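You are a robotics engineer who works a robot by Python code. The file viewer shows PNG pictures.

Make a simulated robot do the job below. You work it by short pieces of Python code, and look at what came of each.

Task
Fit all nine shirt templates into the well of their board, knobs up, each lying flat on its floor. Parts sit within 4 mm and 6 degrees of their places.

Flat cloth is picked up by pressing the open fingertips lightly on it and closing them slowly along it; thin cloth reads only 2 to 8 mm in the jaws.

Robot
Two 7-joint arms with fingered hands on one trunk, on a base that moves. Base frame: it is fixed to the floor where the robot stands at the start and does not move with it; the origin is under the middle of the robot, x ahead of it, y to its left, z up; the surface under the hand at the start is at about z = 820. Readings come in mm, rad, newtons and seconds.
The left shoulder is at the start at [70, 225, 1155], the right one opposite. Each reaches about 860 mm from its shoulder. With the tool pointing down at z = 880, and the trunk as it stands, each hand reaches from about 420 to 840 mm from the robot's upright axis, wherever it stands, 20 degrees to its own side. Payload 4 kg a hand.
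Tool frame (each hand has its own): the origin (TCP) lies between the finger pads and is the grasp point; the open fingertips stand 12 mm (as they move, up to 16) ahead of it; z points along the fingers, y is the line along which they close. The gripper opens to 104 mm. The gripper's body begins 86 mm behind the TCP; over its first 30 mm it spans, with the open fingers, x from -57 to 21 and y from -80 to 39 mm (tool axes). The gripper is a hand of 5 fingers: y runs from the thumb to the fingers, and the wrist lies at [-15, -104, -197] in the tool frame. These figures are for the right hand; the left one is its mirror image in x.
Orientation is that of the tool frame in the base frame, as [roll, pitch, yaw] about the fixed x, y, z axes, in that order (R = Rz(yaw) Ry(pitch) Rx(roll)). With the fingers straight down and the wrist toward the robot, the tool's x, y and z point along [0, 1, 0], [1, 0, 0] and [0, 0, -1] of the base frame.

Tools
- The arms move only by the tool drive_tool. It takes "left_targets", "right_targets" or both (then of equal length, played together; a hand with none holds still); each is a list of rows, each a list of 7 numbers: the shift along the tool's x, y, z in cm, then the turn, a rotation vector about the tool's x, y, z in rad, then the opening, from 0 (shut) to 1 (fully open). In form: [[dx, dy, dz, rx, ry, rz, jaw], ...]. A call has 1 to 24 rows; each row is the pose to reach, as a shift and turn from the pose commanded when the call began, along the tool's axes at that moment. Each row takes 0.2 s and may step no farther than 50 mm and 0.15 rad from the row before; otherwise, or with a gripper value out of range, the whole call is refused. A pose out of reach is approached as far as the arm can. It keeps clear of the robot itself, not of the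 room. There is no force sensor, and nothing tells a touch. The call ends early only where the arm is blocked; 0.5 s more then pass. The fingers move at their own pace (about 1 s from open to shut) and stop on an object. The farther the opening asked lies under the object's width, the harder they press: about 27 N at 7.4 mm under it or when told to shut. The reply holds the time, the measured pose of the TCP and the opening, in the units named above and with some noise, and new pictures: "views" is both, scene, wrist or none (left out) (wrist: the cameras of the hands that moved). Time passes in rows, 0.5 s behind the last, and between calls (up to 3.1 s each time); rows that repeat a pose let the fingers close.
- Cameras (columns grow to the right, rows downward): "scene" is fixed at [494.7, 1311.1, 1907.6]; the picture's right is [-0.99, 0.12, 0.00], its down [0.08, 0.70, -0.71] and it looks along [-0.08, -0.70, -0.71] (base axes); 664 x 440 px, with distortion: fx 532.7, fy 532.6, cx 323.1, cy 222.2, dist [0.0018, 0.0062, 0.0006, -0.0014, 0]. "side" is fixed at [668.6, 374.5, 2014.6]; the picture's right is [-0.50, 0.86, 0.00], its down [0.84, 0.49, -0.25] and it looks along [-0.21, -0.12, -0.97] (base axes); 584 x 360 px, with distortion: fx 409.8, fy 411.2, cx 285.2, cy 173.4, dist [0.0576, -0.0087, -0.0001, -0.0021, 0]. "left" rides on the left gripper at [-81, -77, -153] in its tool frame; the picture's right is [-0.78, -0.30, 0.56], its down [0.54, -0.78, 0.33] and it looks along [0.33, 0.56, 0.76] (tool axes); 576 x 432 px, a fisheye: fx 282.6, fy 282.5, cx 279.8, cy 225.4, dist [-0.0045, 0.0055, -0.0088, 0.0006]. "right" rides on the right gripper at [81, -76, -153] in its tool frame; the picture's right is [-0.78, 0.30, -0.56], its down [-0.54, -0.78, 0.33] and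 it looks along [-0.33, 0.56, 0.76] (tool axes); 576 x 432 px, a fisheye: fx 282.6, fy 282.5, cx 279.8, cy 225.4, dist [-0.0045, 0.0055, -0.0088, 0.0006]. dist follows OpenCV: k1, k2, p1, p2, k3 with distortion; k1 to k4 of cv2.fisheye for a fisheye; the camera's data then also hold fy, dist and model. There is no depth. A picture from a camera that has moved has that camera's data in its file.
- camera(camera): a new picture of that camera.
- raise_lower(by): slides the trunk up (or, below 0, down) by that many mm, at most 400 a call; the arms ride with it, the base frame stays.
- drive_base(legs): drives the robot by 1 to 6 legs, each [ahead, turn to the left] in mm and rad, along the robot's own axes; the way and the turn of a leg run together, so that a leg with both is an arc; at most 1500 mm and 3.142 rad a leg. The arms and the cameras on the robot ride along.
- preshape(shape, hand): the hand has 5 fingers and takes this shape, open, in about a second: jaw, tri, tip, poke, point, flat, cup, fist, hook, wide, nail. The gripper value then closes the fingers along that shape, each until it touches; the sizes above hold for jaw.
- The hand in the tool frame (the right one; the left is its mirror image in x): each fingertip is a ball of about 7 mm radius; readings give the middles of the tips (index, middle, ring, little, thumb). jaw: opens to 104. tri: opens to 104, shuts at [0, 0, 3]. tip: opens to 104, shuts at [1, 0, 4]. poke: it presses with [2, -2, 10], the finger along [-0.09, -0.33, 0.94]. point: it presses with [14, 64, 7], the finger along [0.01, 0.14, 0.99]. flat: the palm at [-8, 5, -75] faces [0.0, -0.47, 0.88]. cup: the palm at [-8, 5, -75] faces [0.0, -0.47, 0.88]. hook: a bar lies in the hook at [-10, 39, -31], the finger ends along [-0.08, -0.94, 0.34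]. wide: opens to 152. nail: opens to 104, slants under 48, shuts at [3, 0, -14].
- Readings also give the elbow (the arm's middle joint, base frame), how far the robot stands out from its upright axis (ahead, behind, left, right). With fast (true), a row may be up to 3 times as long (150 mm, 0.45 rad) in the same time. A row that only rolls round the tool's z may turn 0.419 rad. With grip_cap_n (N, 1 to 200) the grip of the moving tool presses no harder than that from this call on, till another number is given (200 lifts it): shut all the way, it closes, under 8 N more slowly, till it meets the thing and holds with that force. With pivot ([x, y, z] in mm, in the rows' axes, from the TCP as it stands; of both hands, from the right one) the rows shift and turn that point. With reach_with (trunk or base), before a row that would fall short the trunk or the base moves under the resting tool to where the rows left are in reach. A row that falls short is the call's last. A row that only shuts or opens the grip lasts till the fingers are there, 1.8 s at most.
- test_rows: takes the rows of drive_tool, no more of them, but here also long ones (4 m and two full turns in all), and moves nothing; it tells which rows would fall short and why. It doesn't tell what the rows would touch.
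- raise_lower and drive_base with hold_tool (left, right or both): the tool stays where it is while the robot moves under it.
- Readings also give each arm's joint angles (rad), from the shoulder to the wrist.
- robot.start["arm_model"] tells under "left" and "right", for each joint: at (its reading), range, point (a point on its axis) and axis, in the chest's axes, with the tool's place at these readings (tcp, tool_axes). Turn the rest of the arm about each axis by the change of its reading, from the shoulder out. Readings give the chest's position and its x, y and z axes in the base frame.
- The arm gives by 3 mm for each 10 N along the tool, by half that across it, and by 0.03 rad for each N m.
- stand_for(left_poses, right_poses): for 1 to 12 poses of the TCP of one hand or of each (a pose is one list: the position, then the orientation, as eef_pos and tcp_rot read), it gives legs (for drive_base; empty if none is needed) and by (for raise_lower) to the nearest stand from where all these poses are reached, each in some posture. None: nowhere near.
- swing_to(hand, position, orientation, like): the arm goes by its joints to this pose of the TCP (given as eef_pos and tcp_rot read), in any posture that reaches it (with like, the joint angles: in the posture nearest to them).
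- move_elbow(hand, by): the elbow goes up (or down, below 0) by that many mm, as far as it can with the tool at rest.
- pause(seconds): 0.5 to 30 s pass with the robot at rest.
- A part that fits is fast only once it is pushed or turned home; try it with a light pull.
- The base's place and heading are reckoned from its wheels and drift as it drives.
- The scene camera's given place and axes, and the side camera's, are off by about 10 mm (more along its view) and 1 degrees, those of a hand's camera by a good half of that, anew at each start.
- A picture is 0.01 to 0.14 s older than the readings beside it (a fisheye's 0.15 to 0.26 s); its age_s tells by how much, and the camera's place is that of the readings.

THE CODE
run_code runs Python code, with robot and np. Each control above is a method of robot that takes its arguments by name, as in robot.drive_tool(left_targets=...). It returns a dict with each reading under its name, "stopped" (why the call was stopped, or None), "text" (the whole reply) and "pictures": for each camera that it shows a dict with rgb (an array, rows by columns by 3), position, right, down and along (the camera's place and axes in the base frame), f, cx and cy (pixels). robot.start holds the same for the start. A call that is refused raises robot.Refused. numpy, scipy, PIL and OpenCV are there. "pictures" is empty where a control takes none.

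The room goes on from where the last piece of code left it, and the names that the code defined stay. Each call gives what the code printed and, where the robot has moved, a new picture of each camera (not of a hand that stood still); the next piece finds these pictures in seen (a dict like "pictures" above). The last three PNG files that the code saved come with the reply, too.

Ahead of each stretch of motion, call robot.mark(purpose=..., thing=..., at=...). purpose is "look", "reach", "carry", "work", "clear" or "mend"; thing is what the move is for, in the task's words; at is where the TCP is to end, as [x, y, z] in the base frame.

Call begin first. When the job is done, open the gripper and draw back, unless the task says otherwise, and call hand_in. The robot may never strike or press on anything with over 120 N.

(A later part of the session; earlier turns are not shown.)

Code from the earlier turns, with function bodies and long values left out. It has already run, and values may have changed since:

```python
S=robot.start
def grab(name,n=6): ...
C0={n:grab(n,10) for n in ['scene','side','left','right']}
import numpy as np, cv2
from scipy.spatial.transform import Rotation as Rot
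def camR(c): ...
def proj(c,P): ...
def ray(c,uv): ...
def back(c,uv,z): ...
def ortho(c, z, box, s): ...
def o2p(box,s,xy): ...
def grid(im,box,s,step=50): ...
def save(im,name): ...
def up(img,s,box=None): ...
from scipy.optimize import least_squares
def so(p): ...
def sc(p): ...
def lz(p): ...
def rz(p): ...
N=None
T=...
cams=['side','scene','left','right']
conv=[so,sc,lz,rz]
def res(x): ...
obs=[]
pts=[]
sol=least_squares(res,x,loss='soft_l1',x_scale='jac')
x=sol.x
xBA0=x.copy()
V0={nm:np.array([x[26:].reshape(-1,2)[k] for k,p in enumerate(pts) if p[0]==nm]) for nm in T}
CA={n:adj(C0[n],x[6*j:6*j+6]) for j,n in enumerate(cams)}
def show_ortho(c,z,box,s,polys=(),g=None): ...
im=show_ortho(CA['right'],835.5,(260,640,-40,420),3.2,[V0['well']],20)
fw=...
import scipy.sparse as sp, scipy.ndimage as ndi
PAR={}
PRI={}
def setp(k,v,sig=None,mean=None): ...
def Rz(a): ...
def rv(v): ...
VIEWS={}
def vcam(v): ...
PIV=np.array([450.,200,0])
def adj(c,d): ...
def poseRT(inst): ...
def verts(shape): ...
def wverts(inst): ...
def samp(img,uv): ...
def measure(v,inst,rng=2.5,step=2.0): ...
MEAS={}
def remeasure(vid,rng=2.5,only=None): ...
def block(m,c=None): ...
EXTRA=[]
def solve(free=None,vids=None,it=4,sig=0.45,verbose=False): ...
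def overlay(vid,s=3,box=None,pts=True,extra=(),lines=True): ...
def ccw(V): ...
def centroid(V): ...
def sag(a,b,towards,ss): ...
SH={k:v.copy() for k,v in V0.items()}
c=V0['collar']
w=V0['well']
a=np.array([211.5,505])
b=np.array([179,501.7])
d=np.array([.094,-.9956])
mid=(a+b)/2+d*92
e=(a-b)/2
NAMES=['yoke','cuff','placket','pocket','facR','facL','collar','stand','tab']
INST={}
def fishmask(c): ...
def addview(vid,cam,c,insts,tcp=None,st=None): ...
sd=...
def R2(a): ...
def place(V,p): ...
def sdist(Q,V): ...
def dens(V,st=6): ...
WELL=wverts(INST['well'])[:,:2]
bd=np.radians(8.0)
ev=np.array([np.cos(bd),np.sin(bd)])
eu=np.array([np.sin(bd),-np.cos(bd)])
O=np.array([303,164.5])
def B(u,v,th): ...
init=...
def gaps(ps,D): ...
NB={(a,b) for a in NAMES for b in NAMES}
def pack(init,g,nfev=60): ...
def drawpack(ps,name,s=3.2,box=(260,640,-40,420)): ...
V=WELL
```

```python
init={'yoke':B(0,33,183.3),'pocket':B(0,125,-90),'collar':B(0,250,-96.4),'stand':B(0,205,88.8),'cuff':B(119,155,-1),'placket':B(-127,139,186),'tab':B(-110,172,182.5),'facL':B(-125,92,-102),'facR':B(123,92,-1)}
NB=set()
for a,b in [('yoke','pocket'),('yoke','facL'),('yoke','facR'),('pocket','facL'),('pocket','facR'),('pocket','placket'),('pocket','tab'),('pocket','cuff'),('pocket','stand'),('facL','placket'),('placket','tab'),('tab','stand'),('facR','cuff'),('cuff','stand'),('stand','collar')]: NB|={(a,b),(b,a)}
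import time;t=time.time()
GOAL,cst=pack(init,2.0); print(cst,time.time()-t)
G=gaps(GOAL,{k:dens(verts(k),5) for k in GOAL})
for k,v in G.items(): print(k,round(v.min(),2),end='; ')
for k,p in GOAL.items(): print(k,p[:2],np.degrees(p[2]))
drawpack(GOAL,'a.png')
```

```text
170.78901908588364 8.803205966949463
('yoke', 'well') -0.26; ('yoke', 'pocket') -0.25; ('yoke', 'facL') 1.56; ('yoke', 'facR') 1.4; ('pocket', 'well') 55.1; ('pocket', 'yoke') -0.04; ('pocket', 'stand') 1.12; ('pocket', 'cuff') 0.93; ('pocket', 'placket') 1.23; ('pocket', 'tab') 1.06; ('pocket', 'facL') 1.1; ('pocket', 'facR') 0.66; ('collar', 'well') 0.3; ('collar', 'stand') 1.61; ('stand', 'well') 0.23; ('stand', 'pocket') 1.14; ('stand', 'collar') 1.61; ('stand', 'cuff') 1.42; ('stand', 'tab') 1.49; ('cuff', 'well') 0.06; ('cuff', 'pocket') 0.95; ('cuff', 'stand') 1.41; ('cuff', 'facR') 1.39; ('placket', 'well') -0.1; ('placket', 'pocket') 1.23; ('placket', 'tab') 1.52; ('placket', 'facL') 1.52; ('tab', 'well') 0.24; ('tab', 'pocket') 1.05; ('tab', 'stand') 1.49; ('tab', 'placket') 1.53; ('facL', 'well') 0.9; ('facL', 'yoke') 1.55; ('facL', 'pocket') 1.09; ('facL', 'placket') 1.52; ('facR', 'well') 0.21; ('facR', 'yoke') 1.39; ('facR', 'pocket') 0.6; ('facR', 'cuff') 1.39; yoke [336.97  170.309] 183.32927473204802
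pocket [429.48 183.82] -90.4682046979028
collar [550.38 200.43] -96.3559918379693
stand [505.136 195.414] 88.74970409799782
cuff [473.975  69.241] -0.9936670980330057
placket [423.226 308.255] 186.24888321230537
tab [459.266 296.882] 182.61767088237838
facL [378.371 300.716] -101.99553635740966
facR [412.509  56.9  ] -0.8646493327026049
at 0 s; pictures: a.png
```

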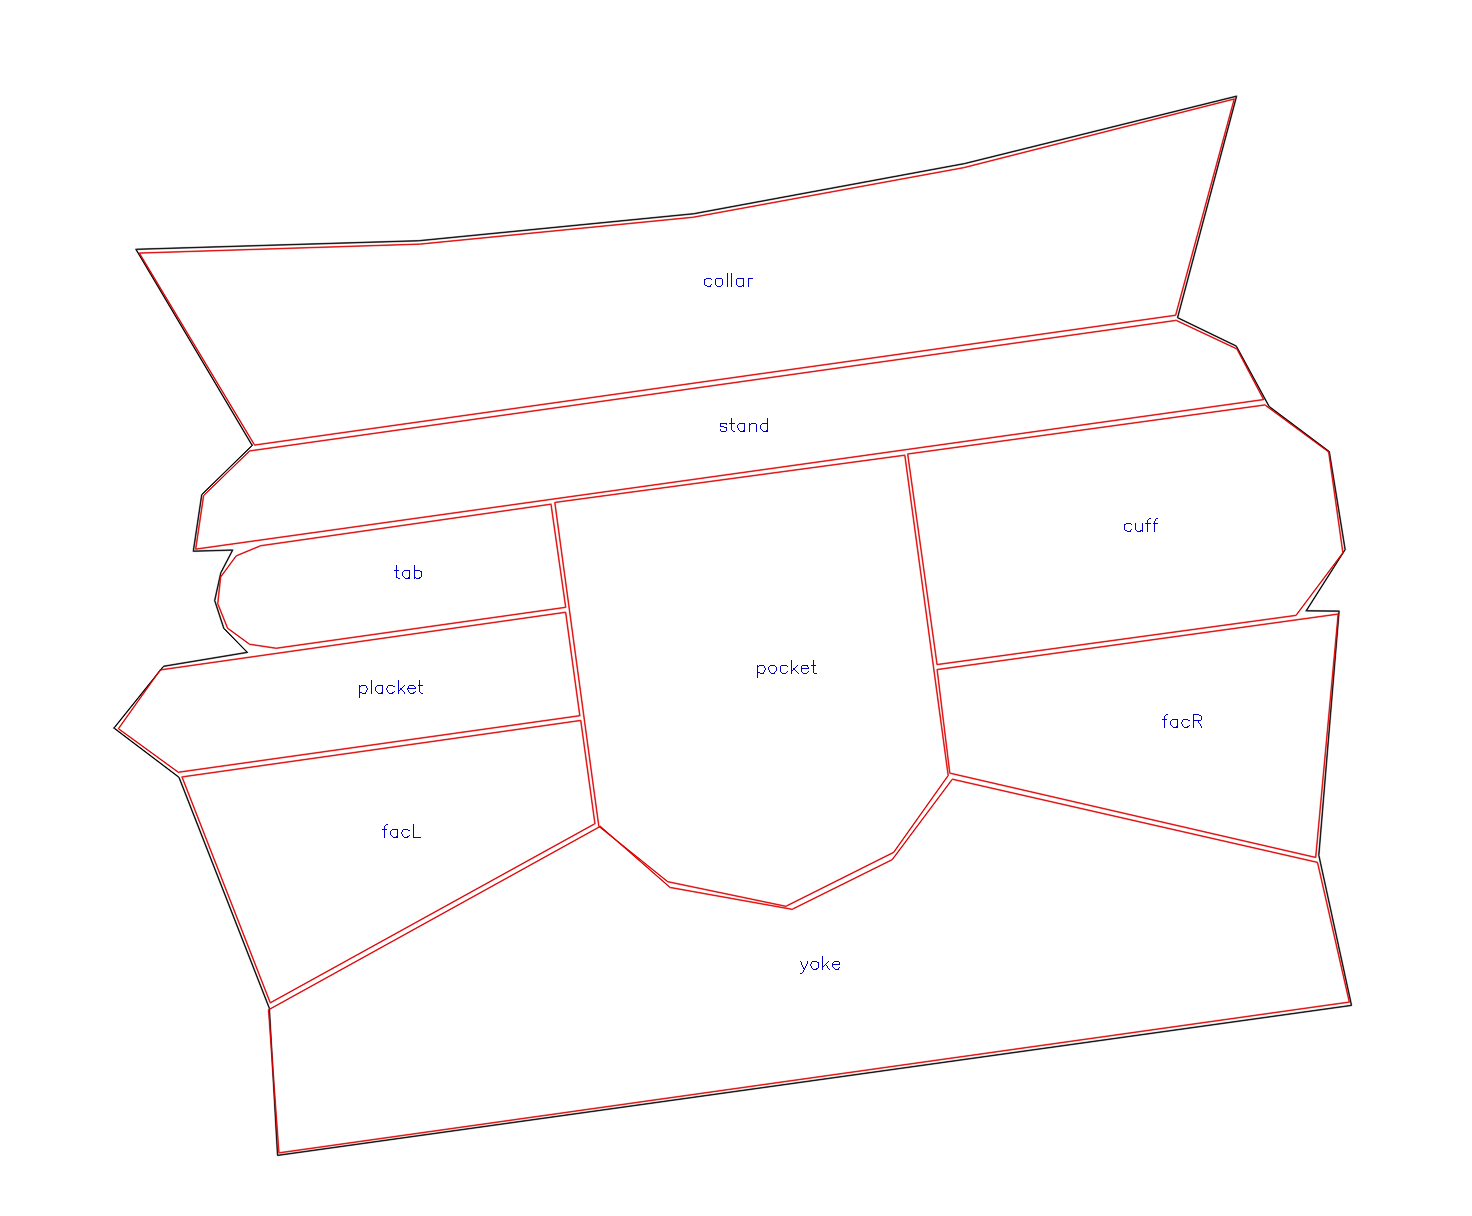

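```python
tiles=[]
for vid in ['left0','right0','scene0']:
    row=[]
    for k in ['cuff','placket','facL','stand','tab','yoke']:
        v=VIEWS[vid]; c=vcam(v); R,t=poseRT(INST[k]); q=proj(c,t+[0,0,10]).round().astype(int)
        im=np.pad(v['img'],((300,300),(300,300),(0,0)))
        q=np.clip(q,-280,[800,700])
        cr=im[q[1]+300-12:q[1]+300+12,q[0]+300-12:q[0]+300+12]
        z=np.clip(255*(np.clip(up(cr,10),0,255)/255)**0.7,0,255).astype(np.uint8).copy()
        for h in (0,10,20,30):
            p=(proj(c,t+[0,0,h])-(q-12)+.5)*10-.5; cv2.circle(z,(int(p[0]),int(p[1])),2,(255,0,0),-1)
        row.append(z)
    tiles.append(np.concatenate(row,1))
save(np.concatenate(tiles,0),'a.png')
save(255*(np.clip(up(VIEWS['scene0']['img'],10,(235,225,375,285)),0,255)/255)**0.8,'b.png')
```

```text
at 0 s; pictures: a.png, b.png
```

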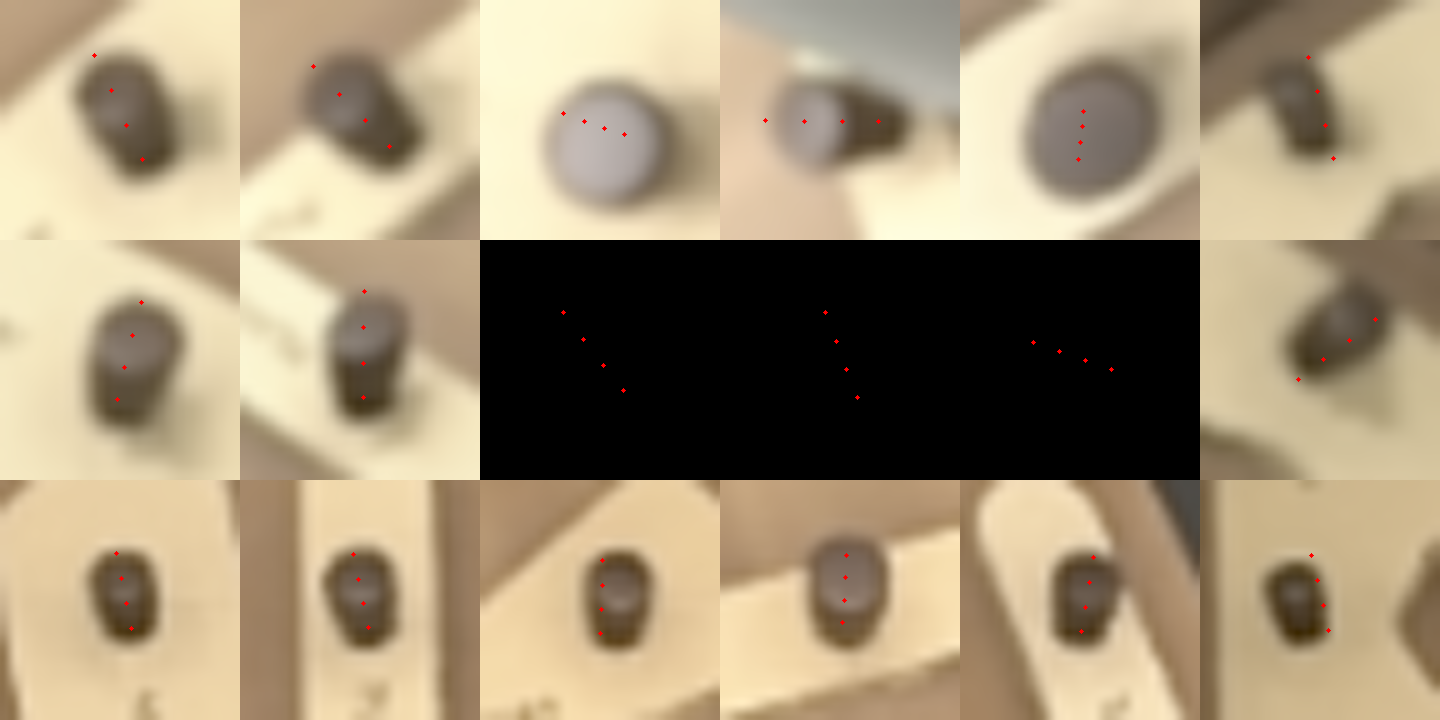

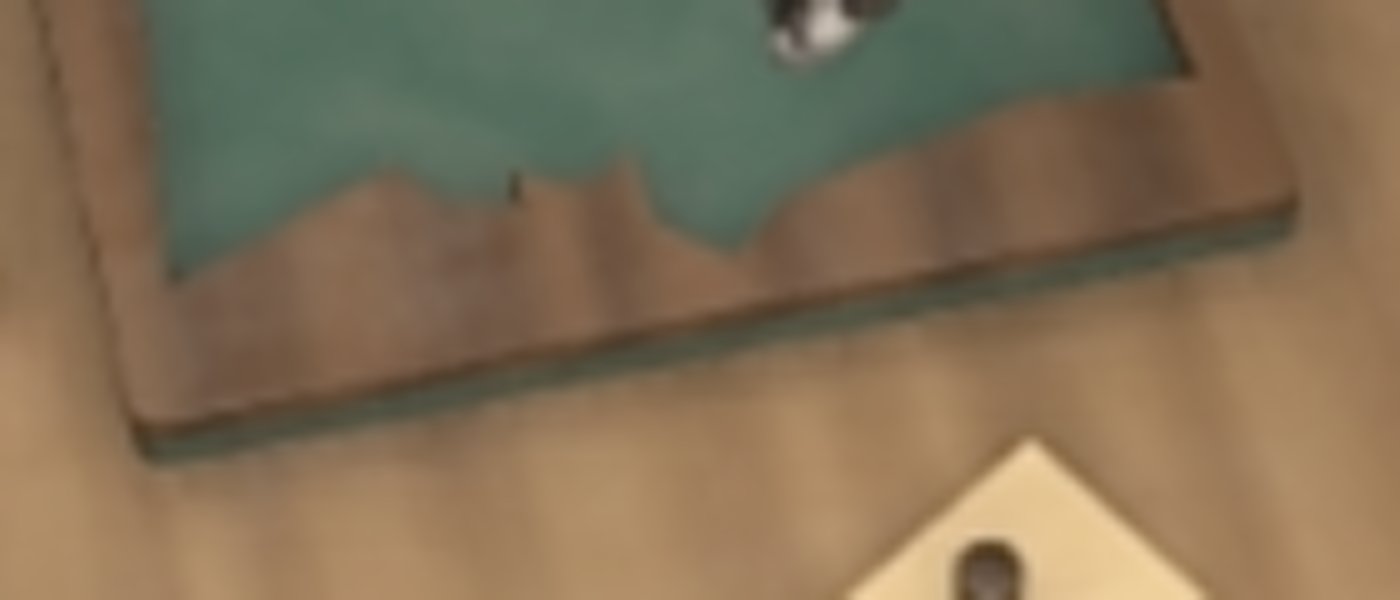

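```python
from scipy.spatial import ConvexHull
KN={k:np.zeros(2) for k in NAMES}
KP=np.array([7.,9.5,14.,20.]) # stem r, head r, head bottom, top
def knob_sil(c,inst,kxy,kp):
    R,t=poseRT(inst); a=np.linspace(0,2*np.pi,32,endpoint=False); ci=np.c_[np.cos(a),np.sin(a)]
    P=np.concatenate([np.c_[ci*r+kxy,np.full(32,h)] for r,h in[(kp[0],0),(kp[1],kp[2]),(kp[1]-.7,kp[3])]])
    q=proj(c,P@R.T+t); return q[ConvexHull(q).vertices]
def knob_meas(vid,inst,rng):
    v=VIEWS[vid];c=vcam(v); Hh=knob_sil(c,inst,KN[inst[0]],KP); ce=Hh.mean(0)
    if not(12<ce[0]<v['img'].shape[1]-12 and 12<ce[1]<v['img'].shape[0]-12): return None
    Q=dens(Hh,1e9); L=np.r_[0,np.cumsum(np.linalg.norm(np.roll(Q,-1,0)-Q,axis=1))]; Qc=np.r_[Q,Q[:1]]
    u=np.linspace(0,L[-1],max(16,int(L[-1]/1.5)),endpoint=False); q=np.c_[np.interp(u,L,Qc[:,0]),np.interp(u,L,Qc[:,1])]
    tg=np.roll(q,-1,0)-np.roll(q,1,0); nn=np.c_[tg[:,1],-tg[:,0]]; nn/=np.linalg.norm(nn,axis=1)[:,None]; nn*=np.sign(np.sum(nn*(q-ce),1))[:,None]
    s=np.arange(-rng-2,rng+2.01,.25); pr=samp(v['img'],q[:,None]+nn[:,None]*s[None,:,None]); f=pr[...,:2].mean(2)
    g=ndi.gaussian_filter1d(f,2,axis=1,order=1)*4; j=np.where(np.abs(s)<=rng,g,-1e9).argmax(1); I=np.arange(len(j))
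    ok=(g[I,j]>15)&(g[I,j]>=g[I,j-1])&(g[I,j]>=g[I,j+1])&(pr[I,j+7,0]>pr[I,j+7,2]*1.15)&(pr[I,j+7,0]>130)
    return (q+nn*s[j][:,None])[ok] if ok.sum()>6 else None
KN['yoke']=np.array([8.,0]);KN['facL']=np.array([-5.,-2])
def fit_knobs(pairs,rngs=(3,2,1.5),shape=True):
    global KP
    for rng in rngs:
        ms=[(vcam(VIEWS[vid]),i,knob_meas(vid,i,rng)) for vid,i in pairs]; ms=[m for m in ms if m[2] is not None]
        x0=np.r_[np.concatenate([KN[k] for k in NAMES]),KP]
        def f(x):
            return np.r_[np.concatenate([sdist(q,knob_sil(c,i,x[2*NAMES.index(i[0]):][:2],x[-4:])) for c,i,q in ms]),(x-x0)*np.r_[np.full(18,.02),np.full(4,.05 if shape else 100)]]
        s=least_squares(f,x0,loss='cauchy',f_scale=.3,diff_step=None,max_nfev=15)
        for i,k in enumerate(NAMES): KN[k]=s.x[2*i:2*i+2]
        KP=s.x[-4:]
    print(KP,np.median(np.abs(s.fun)),{k:KN[k].round(1).tolist() for k in NAMES})
fit_knobs([(vid,INST[k]) for vid in VIEWS for k in NAMES if (vid,k) not in [('right0','facR'),('side0','facL')]])
for k in NAMES:
    R,t=poseRT(INST[k]); print(k,(R@np.r_[KN[k],0]+t).round(1),place(KN[k][None],GOAL[k]).round(1))
kin='''
AM=robot.start['arm_model']
def fk(h,q,full=False):
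    m=AM[h]; R=np.eye(3); t=np.zeros(3); pts=[];axs=[]
    for i in range(7):
        p=np.array(m['point'][i]); a=np.array(m['axis'][i]); a=a/np.linalg.norm(a)
        pts.append(R@p+t); axs.append(R@a)
        d=q[i]-m['at'][i]; K=np.array([[0,-a[2],a[1]],[a[2],0,-a[0]],[-a[1],a[0],0]]); Ri=np.eye(3)+np.sin(d)*K+(1-np.cos(d))*K@K
        t=R@(p-Ri@p)+t; R=R@Ri
    P=R@np.array(m['tcp'])+t; Rt=R@np.array(m['tool_axes']).T
    return (P,Rt,np.array(pts),np.array(axs)) if full else (P,Rt)
def Rdown(psi): # psi: heading of tool y in the base frame
    return Rz(psi)@np.array([[0,1,0],[1,0,0],[0,0,-1.]])
def ik(h,P,R,q0,it=60,mar=0.03):
    lo,hi=np.array(AM[h]['range']).T; lo=lo+mar; hi=hi-mar; q=np.clip(np.array(q0,float),lo,hi)
    for _ in range(it):
        p,r,pts,axs=fk(h,q,True); e=np.r_[(P-p)/300,Rot.from_matrix(R@r.T).as_rotvec()]
        if np.linalg.norm(e)<1e-3: return q,True
        J=np.r_[np.cross(axs,p-pts).T/300,axs.T]; act=np.ones(7)
        for _2 in range(3):
            Ja=J*act; dq=Ja.T@np.linalg.solve(Ja@Ja.T+2e-3*np.eye(6),e)
            bad=((q>=hi-1e-9)&(dq>0))|((q<=lo+1e-9)&(dq<0))
            if not bad.any(): break
            act[bad]=0
        q=np.clip(q+dq*min(1,.4/np.abs(dq).max()),lo,hi)
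    return q,False
'''
exec(kin)
print(fk('left',S['left_joint angles']))
```

```text
[ 7.027  9.418 17.959 20.734] 0.051397214888759854 {'yoke': [7.8, -0.2], 'cuff': [0.3, -1.2], 'placket': [0.3, -0.5], 'pocket': [0.2, 0.0], 'facR': [1.2, -4.5], 'facL': [-4.1, -1.0], 'collar': [0.6, -3.2], 'stand': [-0.6, -0.6], 'tab': [0.3, -1.6]}
yoke [772.1  -2.4 824.1] [[329.1 170. ]]
cuff [652.6 305.4 824.1] [[474.3  68.1]]
placket [643.5 480.9 824.1] [[422.9 308.7]]
pocket [574.5 -87.2 824.1] [[429.5 183.7]]
facR [ 461.1 -206.3  824.1] [[413.6  52.4]]
facL [360.7 502.4 824.1] [[378.2 305. ]]
collar [372.4 614.9 824.1] [[547.1 200.2]]
stand [386.  763.5 824.1] [[505.7 194.8]]
tab [201.4 451.  824.1] [[458.9 298.4]]
(array([352.06 , 498.199, -82.554]), array([[ 0.   ,  1.   , -0.001],
       [ 1.   , -0.   ,  0.   ],
       [ 0.   , -0.001, -1.   ]]))
at 0 s; pictures: none, as the robot has not moved
```

```python
cs=vcam(VIEWS['scene0']); cd=vcam(VIEWS['side0'])
save(up(VIEWS['scene0']['img'],2.4),'a.png'); save(up(VIEWS['side0']['img'],2.6),'b.png')
print('table corners',back(cs,[[326.5,107.5],[157,132],[450,370],[183,400]],818),back(cd,[[169.5,57],[79,230],[470,170]],818))
print('wall foot',back(cs,[[490,224],[560,207]],0))
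PICK={k:(poseRT(INST[k])[0]@np.r_[KN[k],0]+poseRT(INST[k])[1])[:2] for k in NAMES}
PLACE={k:place(KN[k][None],GOAL[k])[0] for k in NAMES}
rng_=np.random.default_rng(0)
def feas(h,xy,z,base=(0,0,0),dz=0,step=15):
    Rb=Rz(base[2]); P=Rb.T@(np.r_[xy,z]-np.r_[base[0],base[1],1155.8+dz]); lo,hi=np.array(AM[h]['range']).T
    out={}; last=None
    for a in range(-180,180,step):
        R=Rb.T@Rdown(np.radians(a))
        w=P+R@np.array([-15 if h=='right' else 15,-104,-197]); sh=np.array(AM[h]['point'][1])
        if np.linalg.norm(w-sh)>640: continue
        for q0 in ([last] if last is not None else [])+[AM[h]['at']]+[rng_.uniform(lo,hi) for _ in range(3)]:
            q,ok=ik(h,P,R,q0,40)
            if ok: out[a]=q; last=q; break
    return out
def fstr(o,step=15): return ''.join(('0' if a==0 else '#') if a in o else ('|' if a%90==0 else '.') for a in range(-180,180,step))
t=time.time()
for k in NAMES:
    for h in ['left','right']:
        print(f'{k:8s}{h:6s}',fstr(feas(h,PICK[k],840)),fstr(feas(h,PLACE[k],852)),round(np.degrees(GOAL[k][2])))
print(time.time()-t)
```

```text
table corners [[ 273.213 -301.16   818.   ]
 [ 861.995 -217.604  818.   ]
 [ 130.949  760.363  818.   ]
 [ 720.469  760.459  818.   ]] [[ 275.985 -307.758  818.   ]
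 [ 861.17  -217.986  818.   ]
 [ 134.165  673.041  818.   ]]
wall foot [[-577.923 -411.422   -0.   ]
 [-981.362 -488.286    0.   ]]
yoke    left   |.....|.....|.....|..... #########...|....####### 183
yoke    right  |.....|.....|.....|..... ##....|....#0########### 183
cuff    left   |.....######0########... ############0########### -1
cuff    right  |.....|.....|.....|..... ####.#######0########### -1
placket left   |.....|..###0#######.... ############0########### 186
<string>:25: RuntimeWarning: divide by zero encountered in scalar divide
placket right  |.....|.....|.....|..... |.....|.....|...###..... 186
pocket  left   |...########0####.|..... ############0#####|##### -90
pocket  right  ############0########### |.....|...##0##########. -90
facR    left   |..#########0#....|..... ############0####.#..### -1
facR    right  ####..######0########### ######|.####0########### -1
facL    left   ############0########### ############0..######### -102
facL    right  |.....|.....|.....|..... |.....|.....|..#####.... -102
collar  left   #..#########0########### ############0#######.### -96
collar  right  |.....|.....|.....|..... |.....|.....0#######.... -96
stand   left   |.....|....#0##########. ############0#######..## 89
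stand   right  |.....|.....|.....|..... |.....|....#0########... 89
tab     left   ############0#....|..### ############0########### 183
tab     right  |.....|.....|.....|..... |.....|.....|..####..... 183
21.32848048210144
at 0 s; pictures: a.png, b.png
```

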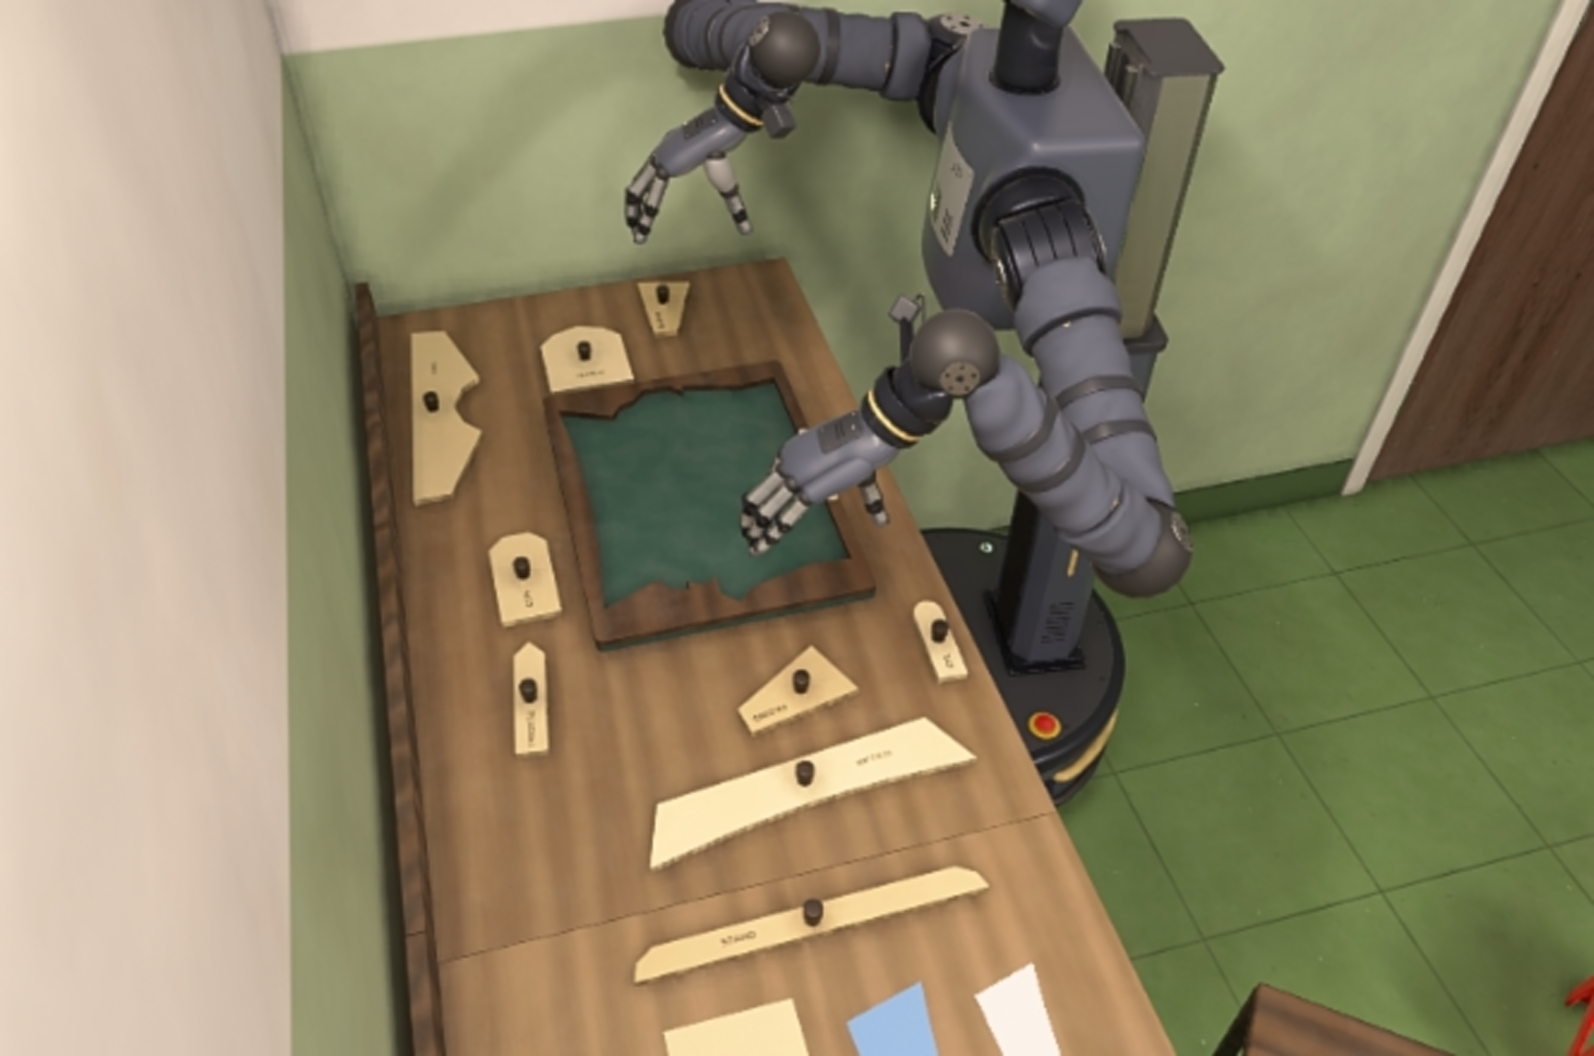

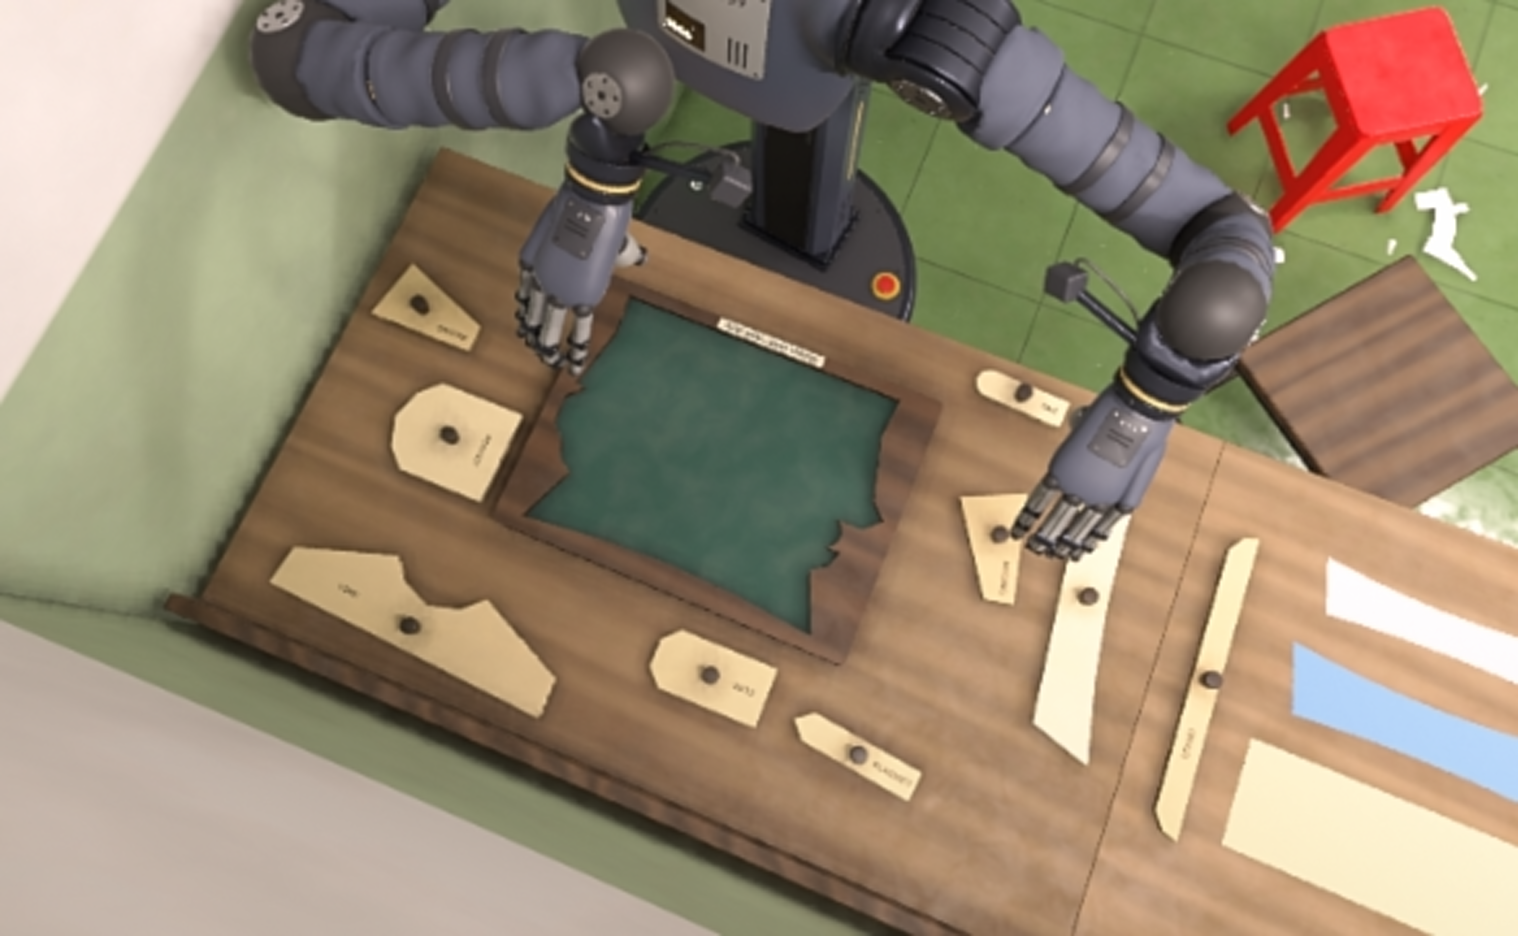

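```python
for h in ['left','right']:
    P,Rt,pts_,axs=fk(h,np.zeros(7),True); print(h,P,'\n',Rt,'\n',pts_,'\n',axs)
def rows_to(P0,R0,poses,jaws):
    return [list(R0.T@(np.array(P)-P0)/10)+list(Rot.from_matrix(R0.T@R).as_rotvec())+[j] for (P,R),j in zip(poses,jaws)]
def Rof(rpy): return Rot.from_euler('xyz',rpy).as_matrix()
P0_=np.array(S['left_eef_pos']);R0_=Rof(S['left_tcp_rot'])
poses=[(np.r_[PICK['placket'],900],Rdown(np.radians(70))),(np.r_[PICK['placket'],840],Rdown(np.radians(70))),(np.r_[530,400,900],Rdown(np.radians(-15))),(np.r_[PLACE['placket'],900],Rdown(np.radians(-104))),(np.r_[PLACE['placket'],852],Rdown(np.radians(-104)))]
r=robot.test_rows(left_targets=rows_to(P0_,R0_,poses,[.4]*5)); print(r)
# chest bottom / front from two fixed cameras
def tri(*cu):
    A=np.zeros((3,3));b=np.zeros(3)
    for c,uv in cu:
        d=ray(c,uv);M=np.eye(3)-np.outer(d,d);A+=M;b+=M@c['position']
    return np.linalg.solve(A,b)
def at_y(c,uv,y): d=ray(c,uv); return c['position']+d*(y-c['position'][1])/d[1]
def at_x(c,uv,x): d=ray(c,uv); return c['position']+d*(x-c['position'][0])/d[0]
print(at_y(cs,np.array([1000,325])/2.4,130),at_y(cs,np.array([965,310])/2.4,130),at_y(cs,np.array([1035,150])/2.4,130),at_x(cd,np.array([800,130])/2.6,100))
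print(tri((cs,np.array([1043,725])/2.4),(cd,np.array([885,285])/2.6)),tri((cs,np.array([1010,665])/2.4),(cd,np.array([825,265])/2.6)))
```

```text
left [  34.856  209.908 -860.261] 
 [[-0.     0.799 -0.602]
 [ 1.     0.     0.   ]
 [ 0.    -0.602 -0.799]] 
 [[  69.8    154.7      0.1  ]
 [  69.804  224.7      0.101]
 [  69.875  224.799  -98.903]
 [  89.924  224.887 -329.885]
 [  69.923  224.88  -429.108]
 [  70.009  224.901 -639.857]
 [  70.044  224.858 -694.837]] 
 [[ 0. -1. -0.]
 [ 1.  0.  0.]
 [-0. -0.  1.]
 [ 0. -1. -0.]
 [-0. -0.  1.]
 [ 0. -1. -0.]
 [-0. -0.  1.]]
right [  34.623 -210.263 -860.388] 
 [[ 0.     0.799 -0.601]
 [ 1.    -0.     0.   ]
 [ 0.    -0.601 -0.799]] 
 [[  69.8   -155.3      0.   ]
 [  69.814 -225.3     -0.016]
 [  69.796 -225.276  -99.081]
 [  89.887 -225.323 -330.024]
 [  69.914 -225.311 -429.293]
 [  69.877 -225.292 -640.048]
 [  69.874 -225.298 -695.028]] 
 [[ 0. -1. -0.]
 [-1.  0. -0.]
 [ 0.  0. -1.]
 [-0. -1. -0.]
 [ 0.  0. -1.]
 [-0. -1. -0.]
 [ 0.  0. -1.]]
{'stopped': None, 'text': 'every row is in reach\nleft fingertips at the last pose, as now bent (base frame): [[403.0, 254.0, 849.0], [419.0, 249.0, 848.0], [435.0, 244.0, 852.0], [450.0, 243.0, 871.0], [437.0, 366.0, 850.0]]', 'every row is in reach': '', 'left fingertips at the last pose, as now bent (base frame)': [[403.0, 254.0, 849.0], [419.0, 249.0, 848.0], [435.0, 244.0, 852.0], [450.0, 243.0, 871.0], [437.0, 366.0, 850.0]], 'pictures': {}}
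[ 74.101 130.    996.545] [ 119.414  130.    1021.68 ] [  67.921  130.    1223.055] [100.     95.773 947.032]
[-83.993 193.353 256.916] [-54.554  87.475 279.508]
at 0 s; pictures: scene, side
```

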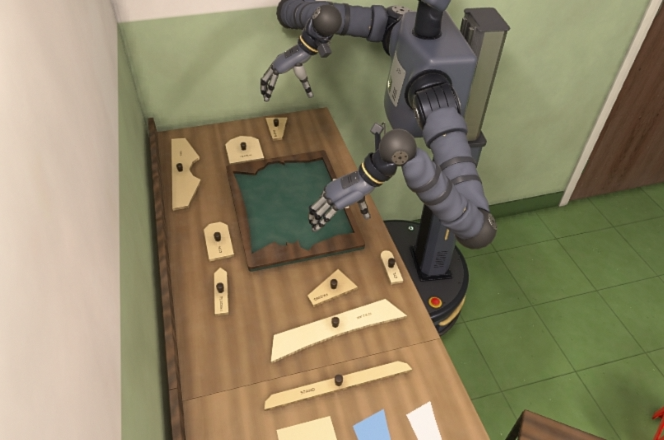

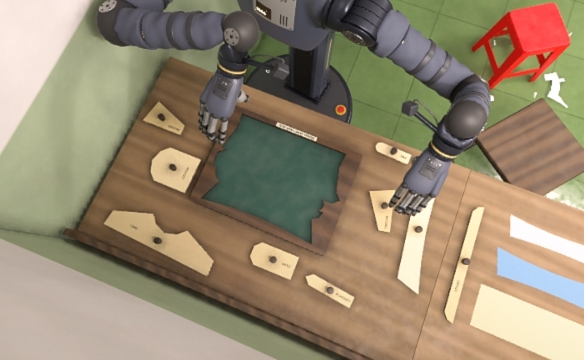

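```python
kin2='''
def Ry_(a):
    c,s=np.cos(a),np.sin(a); return np.array([[c,0,s],[0,1,0],[-s,0,c]])
Z={h:fk(h,np.zeros(7),True) for h in('left','right')}
LO,HI=np.array(AM['left']['range']).T
SW=np.radians(np.arange(-180,180,7.5))
def aik(h,P,R,sw=SW):
    # chest frame; returns q [2,n,7], elbow [n,3], wrist
    sg=1 if h=='left' else -1
    P0,R0,pt,_=Z[h]; sh=pt[1]; Rh=R@R0.T; w=P+Rh@(pt[5]-P0); d=w-sh; D=np.linalg.norm(d)
    a=np.array([20,0,-330.]); b=np.array([-20,0,-310.]); la,lb=np.linalg.norm(a),np.linalg.norm(b)
    cs=(D*D-la*la-lb*lb)/(2*la*lb)
    if cs>1: return None
    q4=np.arccos(cs)+np.arctan2(20,330)+np.arctan2(20,310)
    R4=Ry_(-q4); d0=a+R4@b; u0=d0/D; e0=a-(a@u0)*u0; e0/=np.linalg.norm(e0); F0=np.c_[u0,e0,np.cross(u0,e0)]
    u=d/D; dn=np.array([0,0,-1.])+u[2]*u; dn/=np.linalg.norm(dn); ou=-sg*np.cross(u,dn)*-1
    e=np.cos(sw)[:,None]*dn+np.sin(sw)[:,None]*ou
    F=np.stack([np.broadcast_to(u,e.shape),e,np.cross(u,e)],2); R3=F@F0.T
    an=Rot.from_matrix(R3).as_euler('YXZ'); q1=-an[:,0]; q2=sg*an[:,1]; q3=sg*an[:,2]
    Rw=np.transpose(R3@R4,(0,2,1))@Rh; bn=Rot.from_matrix(Rw).as_euler('ZYZ')
    wr=lambda x:(x+np.pi)%(2*np.pi)-np.pi
    A=np.c_[q1,q2,q3,np.full(len(sw),q4),sg*bn[:,0],-bn[:,1],sg*bn[:,2]]
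    Bq=A.copy(); Bq[:,4]=wr(A[:,4]+np.pi); Bq[:,5]*=-1; Bq[:,6]=wr(A[:,6]+np.pi)
    return np.stack([A,Bq]),sh+R3@a,w
def wall_clear(p): # distance from the right wall (base frame)
    return (p[...,1]-(-305+0.148*(p[...,0]-275)))*0.989
def boxd(p,lo=np.array([-120,-140,-220]),hi=np.array([150,140,130])):
    return np.linalg.norm(np.maximum(0,np.maximum(lo-p,p-hi)),axis=-1)
def pose_score(h,P,R,st):
    Rb=Rz(st[2]); o=np.array([st[0],st[1],1155.8+st[3]]); Pc=Rb.T@(P-o); Rc=Rb.T@R
    r=aik(h,Pc,Rc)
    if r is None: return None
    q,el,w=r; mg=np.minimum(q-LO,HI-q); mg[...,3]=np.minimum(mg[...,3],(q[...,3]-.35))
    m=mg.min(2); E=el@Rb.T+o
    cam=Pc+Rc@np.array([81 if h=='right' else -81,-76,-165])
    cl=np.min([wall_clear(E)-65,E[:,2]-60-870,boxd(el)-60,boxd((el+w)/2)-50,np.full(len(el),min(boxd(w)-50,boxd(cam)-30,wall_clear(Rb@w+o)-50))],0)
    return np.minimum(m,cl[None]/150),q,E
def path_score(h,poses,st,ret=False):
    best=None;hist=[]
    for P,R in poses:
        r=pose_score(h,P,R,st)
        if r is None: return -9
        m,q,E=r; m=m.ravel(); q=q.reshape(-1,7)
        if best is None: best=m
        else:
            ok=np.abs(q[:,None]-pq[None]).max(2)<0.6
            best=np.minimum(m,np.where(ok,best[None],-9).max(1))
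        pq=q; hist.append((best,q,E))
    return (best.max(),hist) if ret else best.max()
'''
exec(kin2)
import warnings; warnings.filterwarnings('ignore')
for h in ['left','right']:
    P,R=fk(h,S[h+'_joint angles']); q,el,w=aik(h,P,R); i=np.unravel_index(np.abs(q-np.array(S[h+'_joint angles'])).max(2).argmin(),q.shape[:2]); print(h,q[i],S[h+'_joint angles'],np.degrees(SW[i[1]]),el[i[1]])
def carry(k,psi,rot,n=None):
    n=n or max(6,int(abs(rot)/14)); a=np.r_[PICK[k],845];b=np.r_[PLACE[k],855]
    return [(a+(b-a)*t+[0,0,50*min(1,4*t,4*(1-t))],Rdown(np.radians(psi+rot*t))) for t in np.linspace(0,1,n)]
def best_for(k,h,st):
    g=np.degrees(GOAL[k][2]); out=[]
    for rot in ([g,g-360] if abs(g)>150 else [g]):
        for psi in range(-135,136,15):
            s=path_score(h,carry(k,psi,rot),st)
            if s>0: out.append((round(s,2),psi,round(rot)))
    return sorted(out,reverse=True)
t=time.time()
for st in [(0,0,0,0),(75,20,.3,0)]:
    print(st)
    for k in NAMES:
        for h in ['left','right']:
            o=best_for(k,h,st)
            if o: print(' ',k,h,[(float(a),b,c) for a,b,c in o[:7]])
print(time.time()-t)
```

```text
left [-0.332  1.15   1.119  2.084  1.416 -1.77   0.13 ] [-0.278, 1.138, 1.086, 2.084, 1.401, -1.796, 0.126] 45.0 [  39.428  533.22  -114.759]
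right [ 1.731  0.047 -1.183  1.834  1.153 -2.01   1.595] [1.73, 0.047, -1.182, 1.834, 1.152, -2.011, 1.595] 82.5 [ 394.874 -222.43    60.213]
(0, 0, 0, 0)
  cuff left [(0.54, -60, -1), (0.49, 30, -1), (0.46, -45, -1), (0.43, 15, -1), (0.41, 60, -1), (0.41, 45, -1), (0.4, -30, -1)]
  placket left [(0.68, 60, -174), (0.67, 75, -174), (0.61, 45, -174), (0.57, 90, -174), (0.49, 30, -174), (0.43, 15, -174), (0.39, 0, -174)]
  pocket left [(0.63, -45, -90), (0.6, -30, -90), (0.6, -60, -90), (0.54, -15, -90), (0.48, -75, -90), (0.47, 0, -90), (0.46, -90, -90)]
  pocket right [(0.15, -135, -90), (0.13, -120, -90), (0.03, -105, -90)]
  facR left [(0.39, -75, -1), (0.37, -90, -1), (0.33, -60, -1), (0.32, -105, -1), (0.26, -45, -1), (0.23, -120, -1), (0.22, -30, -1)]
  facL left [(0.43, 0, -102), (0.43, -30, -102), (0.4, -15, -102), (0.34, 15, -102), (0.3, -45, -102), (0.25, 30, -102), (0.25, -60, -102)]
  collar left [(0.52, 0, -96), (0.5, 30, -96), (0.5, 15, -96), (0.5, -15, -96), (0.43, -30, -96), (0.42, 45, -96), (0.37, 60, -96)]
  stand left [(0.2, 105, 89), (0.17, 135, 89), (0.15, 120, 89)]
  tab left [(0.15, -15, -177), (0.11, 0, -177), (0.08, 135, 183), (0.07, -135, 183), (0.05, -30, -177), (0.05, -45, -177), (0.03, -120, 183)]
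(75, 20, 0.3, 0)
  yoke right [(0.25, -45, -177), (0.17, -75, 183), (0.16, -60, -177), (0.13, -30, -177), (0.12, -75, -177), (0.07, 105, 183), (0.07, -90, 183)]
  cuff left [(0.54, -60, -1), (0.53, -75, -1), (0.46, -45, -1), (0.44, 15, -1), (0.42, 0, -1), (0.42, -30, -1), (0.4, -15, -1)]
  cuff right [(0.22, 0, -1), (0.16, 15, -1), (0.12, -15, -1), (0.1, 30, -1), (0.05, 45, -1)]
  placket left [(0.7, 60, -174), (0.62, 45, -174), (0.6, 75, -174), (0.55, 30, -174), (0.51, 90, -174), (0.49, 15, -174), (0.43, 0, -174)]
  pocket left [(0.26, -45, -90), (0.26, -60, -90), (0.24, -75, -90), (0.23, -30, -90), (0.18, -90, -90), (0.17, -15, -90), (0.09, 0, -90)]
  pocket right [(0.02, -90, -90), (0.02, -105, -90)]
  facR left [(0.02, -60, -1), (0.02, -75, -1)]
  facL left [(0.57, -45, -102), (0.54, -30, -102), (0.48, -60, -102), (0.44, -75, -102), (0.43, -15, -102), (0.41, -90, -102), (0.35, -105, -102)]
  collar left [(0.7, -15, -96), (0.64, -30, -96), (0.61, 0, -96), (0.52, -45, -96), (0.5, 15, -96), (0.42, -60, -96), (0.41, 30, -96)]
  stand left [(0.29, 75, 89), (0.25, 105, 89), (0.25, 90, 89), (0.24, 120, 89), (0.23, 60, 89), (0.21, 135, 89)]
  tab left [(0.21, -45, -177), (0.19, -60, -177), (0.18, -30, -177), (0.1, -15, -177), (0.08, -75, -177), (0.05, -90, -177), (0.04, 135, 183)]
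12.350416421890259
at 0 s; pictures: none, as the robot has not moved
```

```python
def best_for(k,h,st,psis=range(-135,136,22)):
    g=np.degrees(GOAL[k][2]); out=[]
    for rot in ([g,g-360] if abs(g)>150 else [g]):
        for psi in psis:
            ps=carry(k,psi,rot)
            if any((lambda r: r is None or r[0].max()<0)(pose_score(h,*p,st)) for p in (ps[0],ps[-1])): continue
            s=path_score(h,ps,st)
            if s>0: out.append((round(float(s),2),psi,round(rot)))
    return sorted(out,reverse=True)
t=time.time()
for b in [(0,0,0),(60,10,.14),(75,20,.3),(30,150,.14),(30,250,.14),(60,150,-.3)]:
    print(b)
    for k in NAMES:
        s=''
        for h in ['left','right']:
            o=sorted([a+(dz,) for dz in (-50,50,150) for a in best_for(k,h,b+(dz,))],reverse=True)
            if o: s+=f' {h} {o[:2]}'
        print('  ',k,s)
print(time.time()-t)
```

```text
(0, 0, 0)
   yoke  left [(0.02, -3, 183, -50), (0.02, -3, -177, -50)] right [(0.01, 19, 183, -50)]
   cuff  left [(0.66, -25, -1, 150), (0.63, -3, -1, 150)]
   placket  left [(0.76, 63, -174, 50), (0.65, 63, -174, -50)]
   pocket  left [(0.61, -47, -90, 50), (0.59, -25, -90, -50)] right [(0.14, 107, -90, 150), (0.13, -135, -90, 50)]
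   facR  left [(0.38, -69, -1, 50), (0.38, -91, -1, -50)] right [(0.22, -25, -1, 150), (0.17, -3, -1, 150)]
   facL  left [(0.74, -25, -102, 150), (0.67, -3, -102, 150)]
   collar  left [(0.77, 19, -96, 150), (0.7, -3, -96, 150)]
   stand  left [(0.41, 107, 89, 150), (0.37, 85, 89, 150)]
   tab  left [(0.43, -3, -177, 150), (0.43, -25, -177, 150)]
(60, 10, 0.14)
   yoke  left [(0.28, -25, -177, -50), (0.22, -3, 183, -50)] right [(0.3, -25, 183, 150), (0.28, -3, 183, 150)]
   cuff  left [(0.66, -47, -1, 150), (0.58, -25, -1, 150)] right [(0.08, 41, -1, -50), (0.06, 41, -1, 50)]
   placket  left [(0.74, 41, -174, 150), (0.71, 63, -174, 150)]
   pocket  left [(0.49, -69, -90, -50), (0.48, -47, -90, -50)] right [(0.17, -113, -90, 150), (0.16, -135, -90, 150)]
   facR  left [(0.22, -69, -1, 50), (0.22, -69, -1, -50)] right [(0.02, -3, -1, 150), (0.02, -25, -1, 150)]
   facL  left [(0.7, -25, -102, 150), (0.69, -47, -102, 150)]
   collar  left [(0.8, -3, -96, 150), (0.68, -25, -96, 150)]
   stand  left [(0.39, 129, 89, 150), (0.38, 63, 89, 150)]
   tab  left [(0.47, -25, -177, 150), (0.43, -47, -177, 150)]
(75, 20, 0.3)
   yoke  right [(0.32, -47, 183, 150), (0.32, -47, -177, 150)]
   cuff  left [(0.66, -25, -1, 150), (0.64, -3, -1, 150)] right [(0.31, 63, -1, 150), (0.23, 41, -1, 150)]
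   placket  left [(0.72, 63, -174, 50), (0.69, 41, -174, 150)]
   pocket  left [(0.27, -47, -90, -50), (0.26, -69, -90, -50)] right [(0.13, 107, -90, 150), (0.11, 85, -90, 150)]
   facR  left [(0.03, -69, -1, 50), (0.01, -47, -1, 150)] right [(0.06, -3, -1, 150), (0.06, -25, -1, 150)]
   facL  left [(0.71, -25, -102, 150), (0.62, -47, -102, 150)]
   collar  left [(0.75, -3, -96, 150), (0.69, -25, -96, 50)]
   stand  left [(0.37, 107, 89, 150), (0.36, 129, 89, 150)]
   tab  left [(0.45, -25, -177, 150), (0.42, -47, -177, 150)]
(30, 150, 0.14)
   yoke  right [(0.38, -25, 183, 150), (0.36, -25, -177, 150)]
   cuff  left [(0.6, -69, -1, -50), (0.59, -69, -1, 50)] right [(0.43, 41, -1, 150), (0.38, 19, -1, 150)]
   placket  left [(0.79, 41, -174, 150), (0.71, 41, -174, 50)]
   pocket  left [(0.0, -47, -90, -50)] right [(0.39, -135, -90, 150), (0.36, -113, -90, 150)]
   facR  right [(0.19, -25, -1, 150), (0.17, -3, -1, 150)]
   facL  left [(0.61, -69, -102, 150), (0.58, -47, -102, 150)] right [(0.11, 85, -102, 50), (0.11, 85, -102, -50)]
   collar  left [(0.55, -3, -96, 150), (0.52, -25, -96, 50)]
   stand  left [(0.38, 129, 89, 150), (0.29, 107, 89, 50)]
   tab  left [(0.37, -91, -177, 150), (0.36, -113, -177, 150)] right [(0.13, 129, -177, 150), (0.09, 107, -177, 50)]
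(30, 250, 0.14)
   yoke  right [(0.48, -25, 183, 150), (0.45, -3, 183, 150)]
   cuff  left [(0.31, -69, -1, -50), (0.3, -69, -1, 50)] right [(0.61, 63, -1, 150), (0.5, 41, -1, 150)]
   placket  left [(0.74, 41, -174, 150), (0.67, 19, -174, 50)] right [(0.34, 41, 186, -50), (0.3, 41, 186, 50)]
   pocket  right [(0.41, -135, -90, 150), (0.37, -91, -90, 150)]
   facR  right [(0.23, -47, -1, 150), (0.2, -69, -1, 150)]
   facL  left [(0.56, -69, -102, 150), (0.48, -91, -102, 50)] right [(0.35, 107, -102, 150), (0.33, 85, -102, 150)]
   collar  left [(0.35, 63, -96, 150), (0.34, 85, -96, 150)] right [(0.08, 85, -96, -50), (0.07, 85, -96, 50)]
   stand  left [(0.38, -135, 89, 150), (0.32, -91, 89, 150)]
   tab  left [(0.33, 129, 183, 150), (0.3, -135, -177, 150)] right [(0.2, 107, 183, 150), (0.18, 129, 183, 150)]
(60, 150, -0.3)
   yoke  left [(0.44, -47, -177, 50), (0.42, -25, -177, 50)] right [(0.21, -3, 183, -50), (0.16, 19, 183, -50)]
   cuff  left [(0.66, -91, -1, 150), (0.66, -113, -1, 150)]
   placket  left [(0.68, -3, -174, 150), (0.62, -25, -174, 150)]
   pocket  left [(0.64, -91, -90, 50), (0.59, -69, -90, 150)] right [(0.24, -135, -90, 50), (0.22, -113, -90, 50)]
   facR  left [(0.31, -91, -1, 50), (0.28, -113, -1, -50)] right [(0.29, -25, -1, 150), (0.18, -3, -1, 150)]
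   facL  left [(0.39, -69, -102, 150), (0.36, -91, -102, 150)]
   collar  left [(0.45, -25, -96, 150), (0.44, -47, -96, 150)]
   stand  left [(0.12, 129, 89, 150)]
   tab  left [(0.2, -91, -177, 150), (0.16, -69, -177, 150)]
67.32459568977356
at 0 s; pictures: none, as the robot has not moved
```

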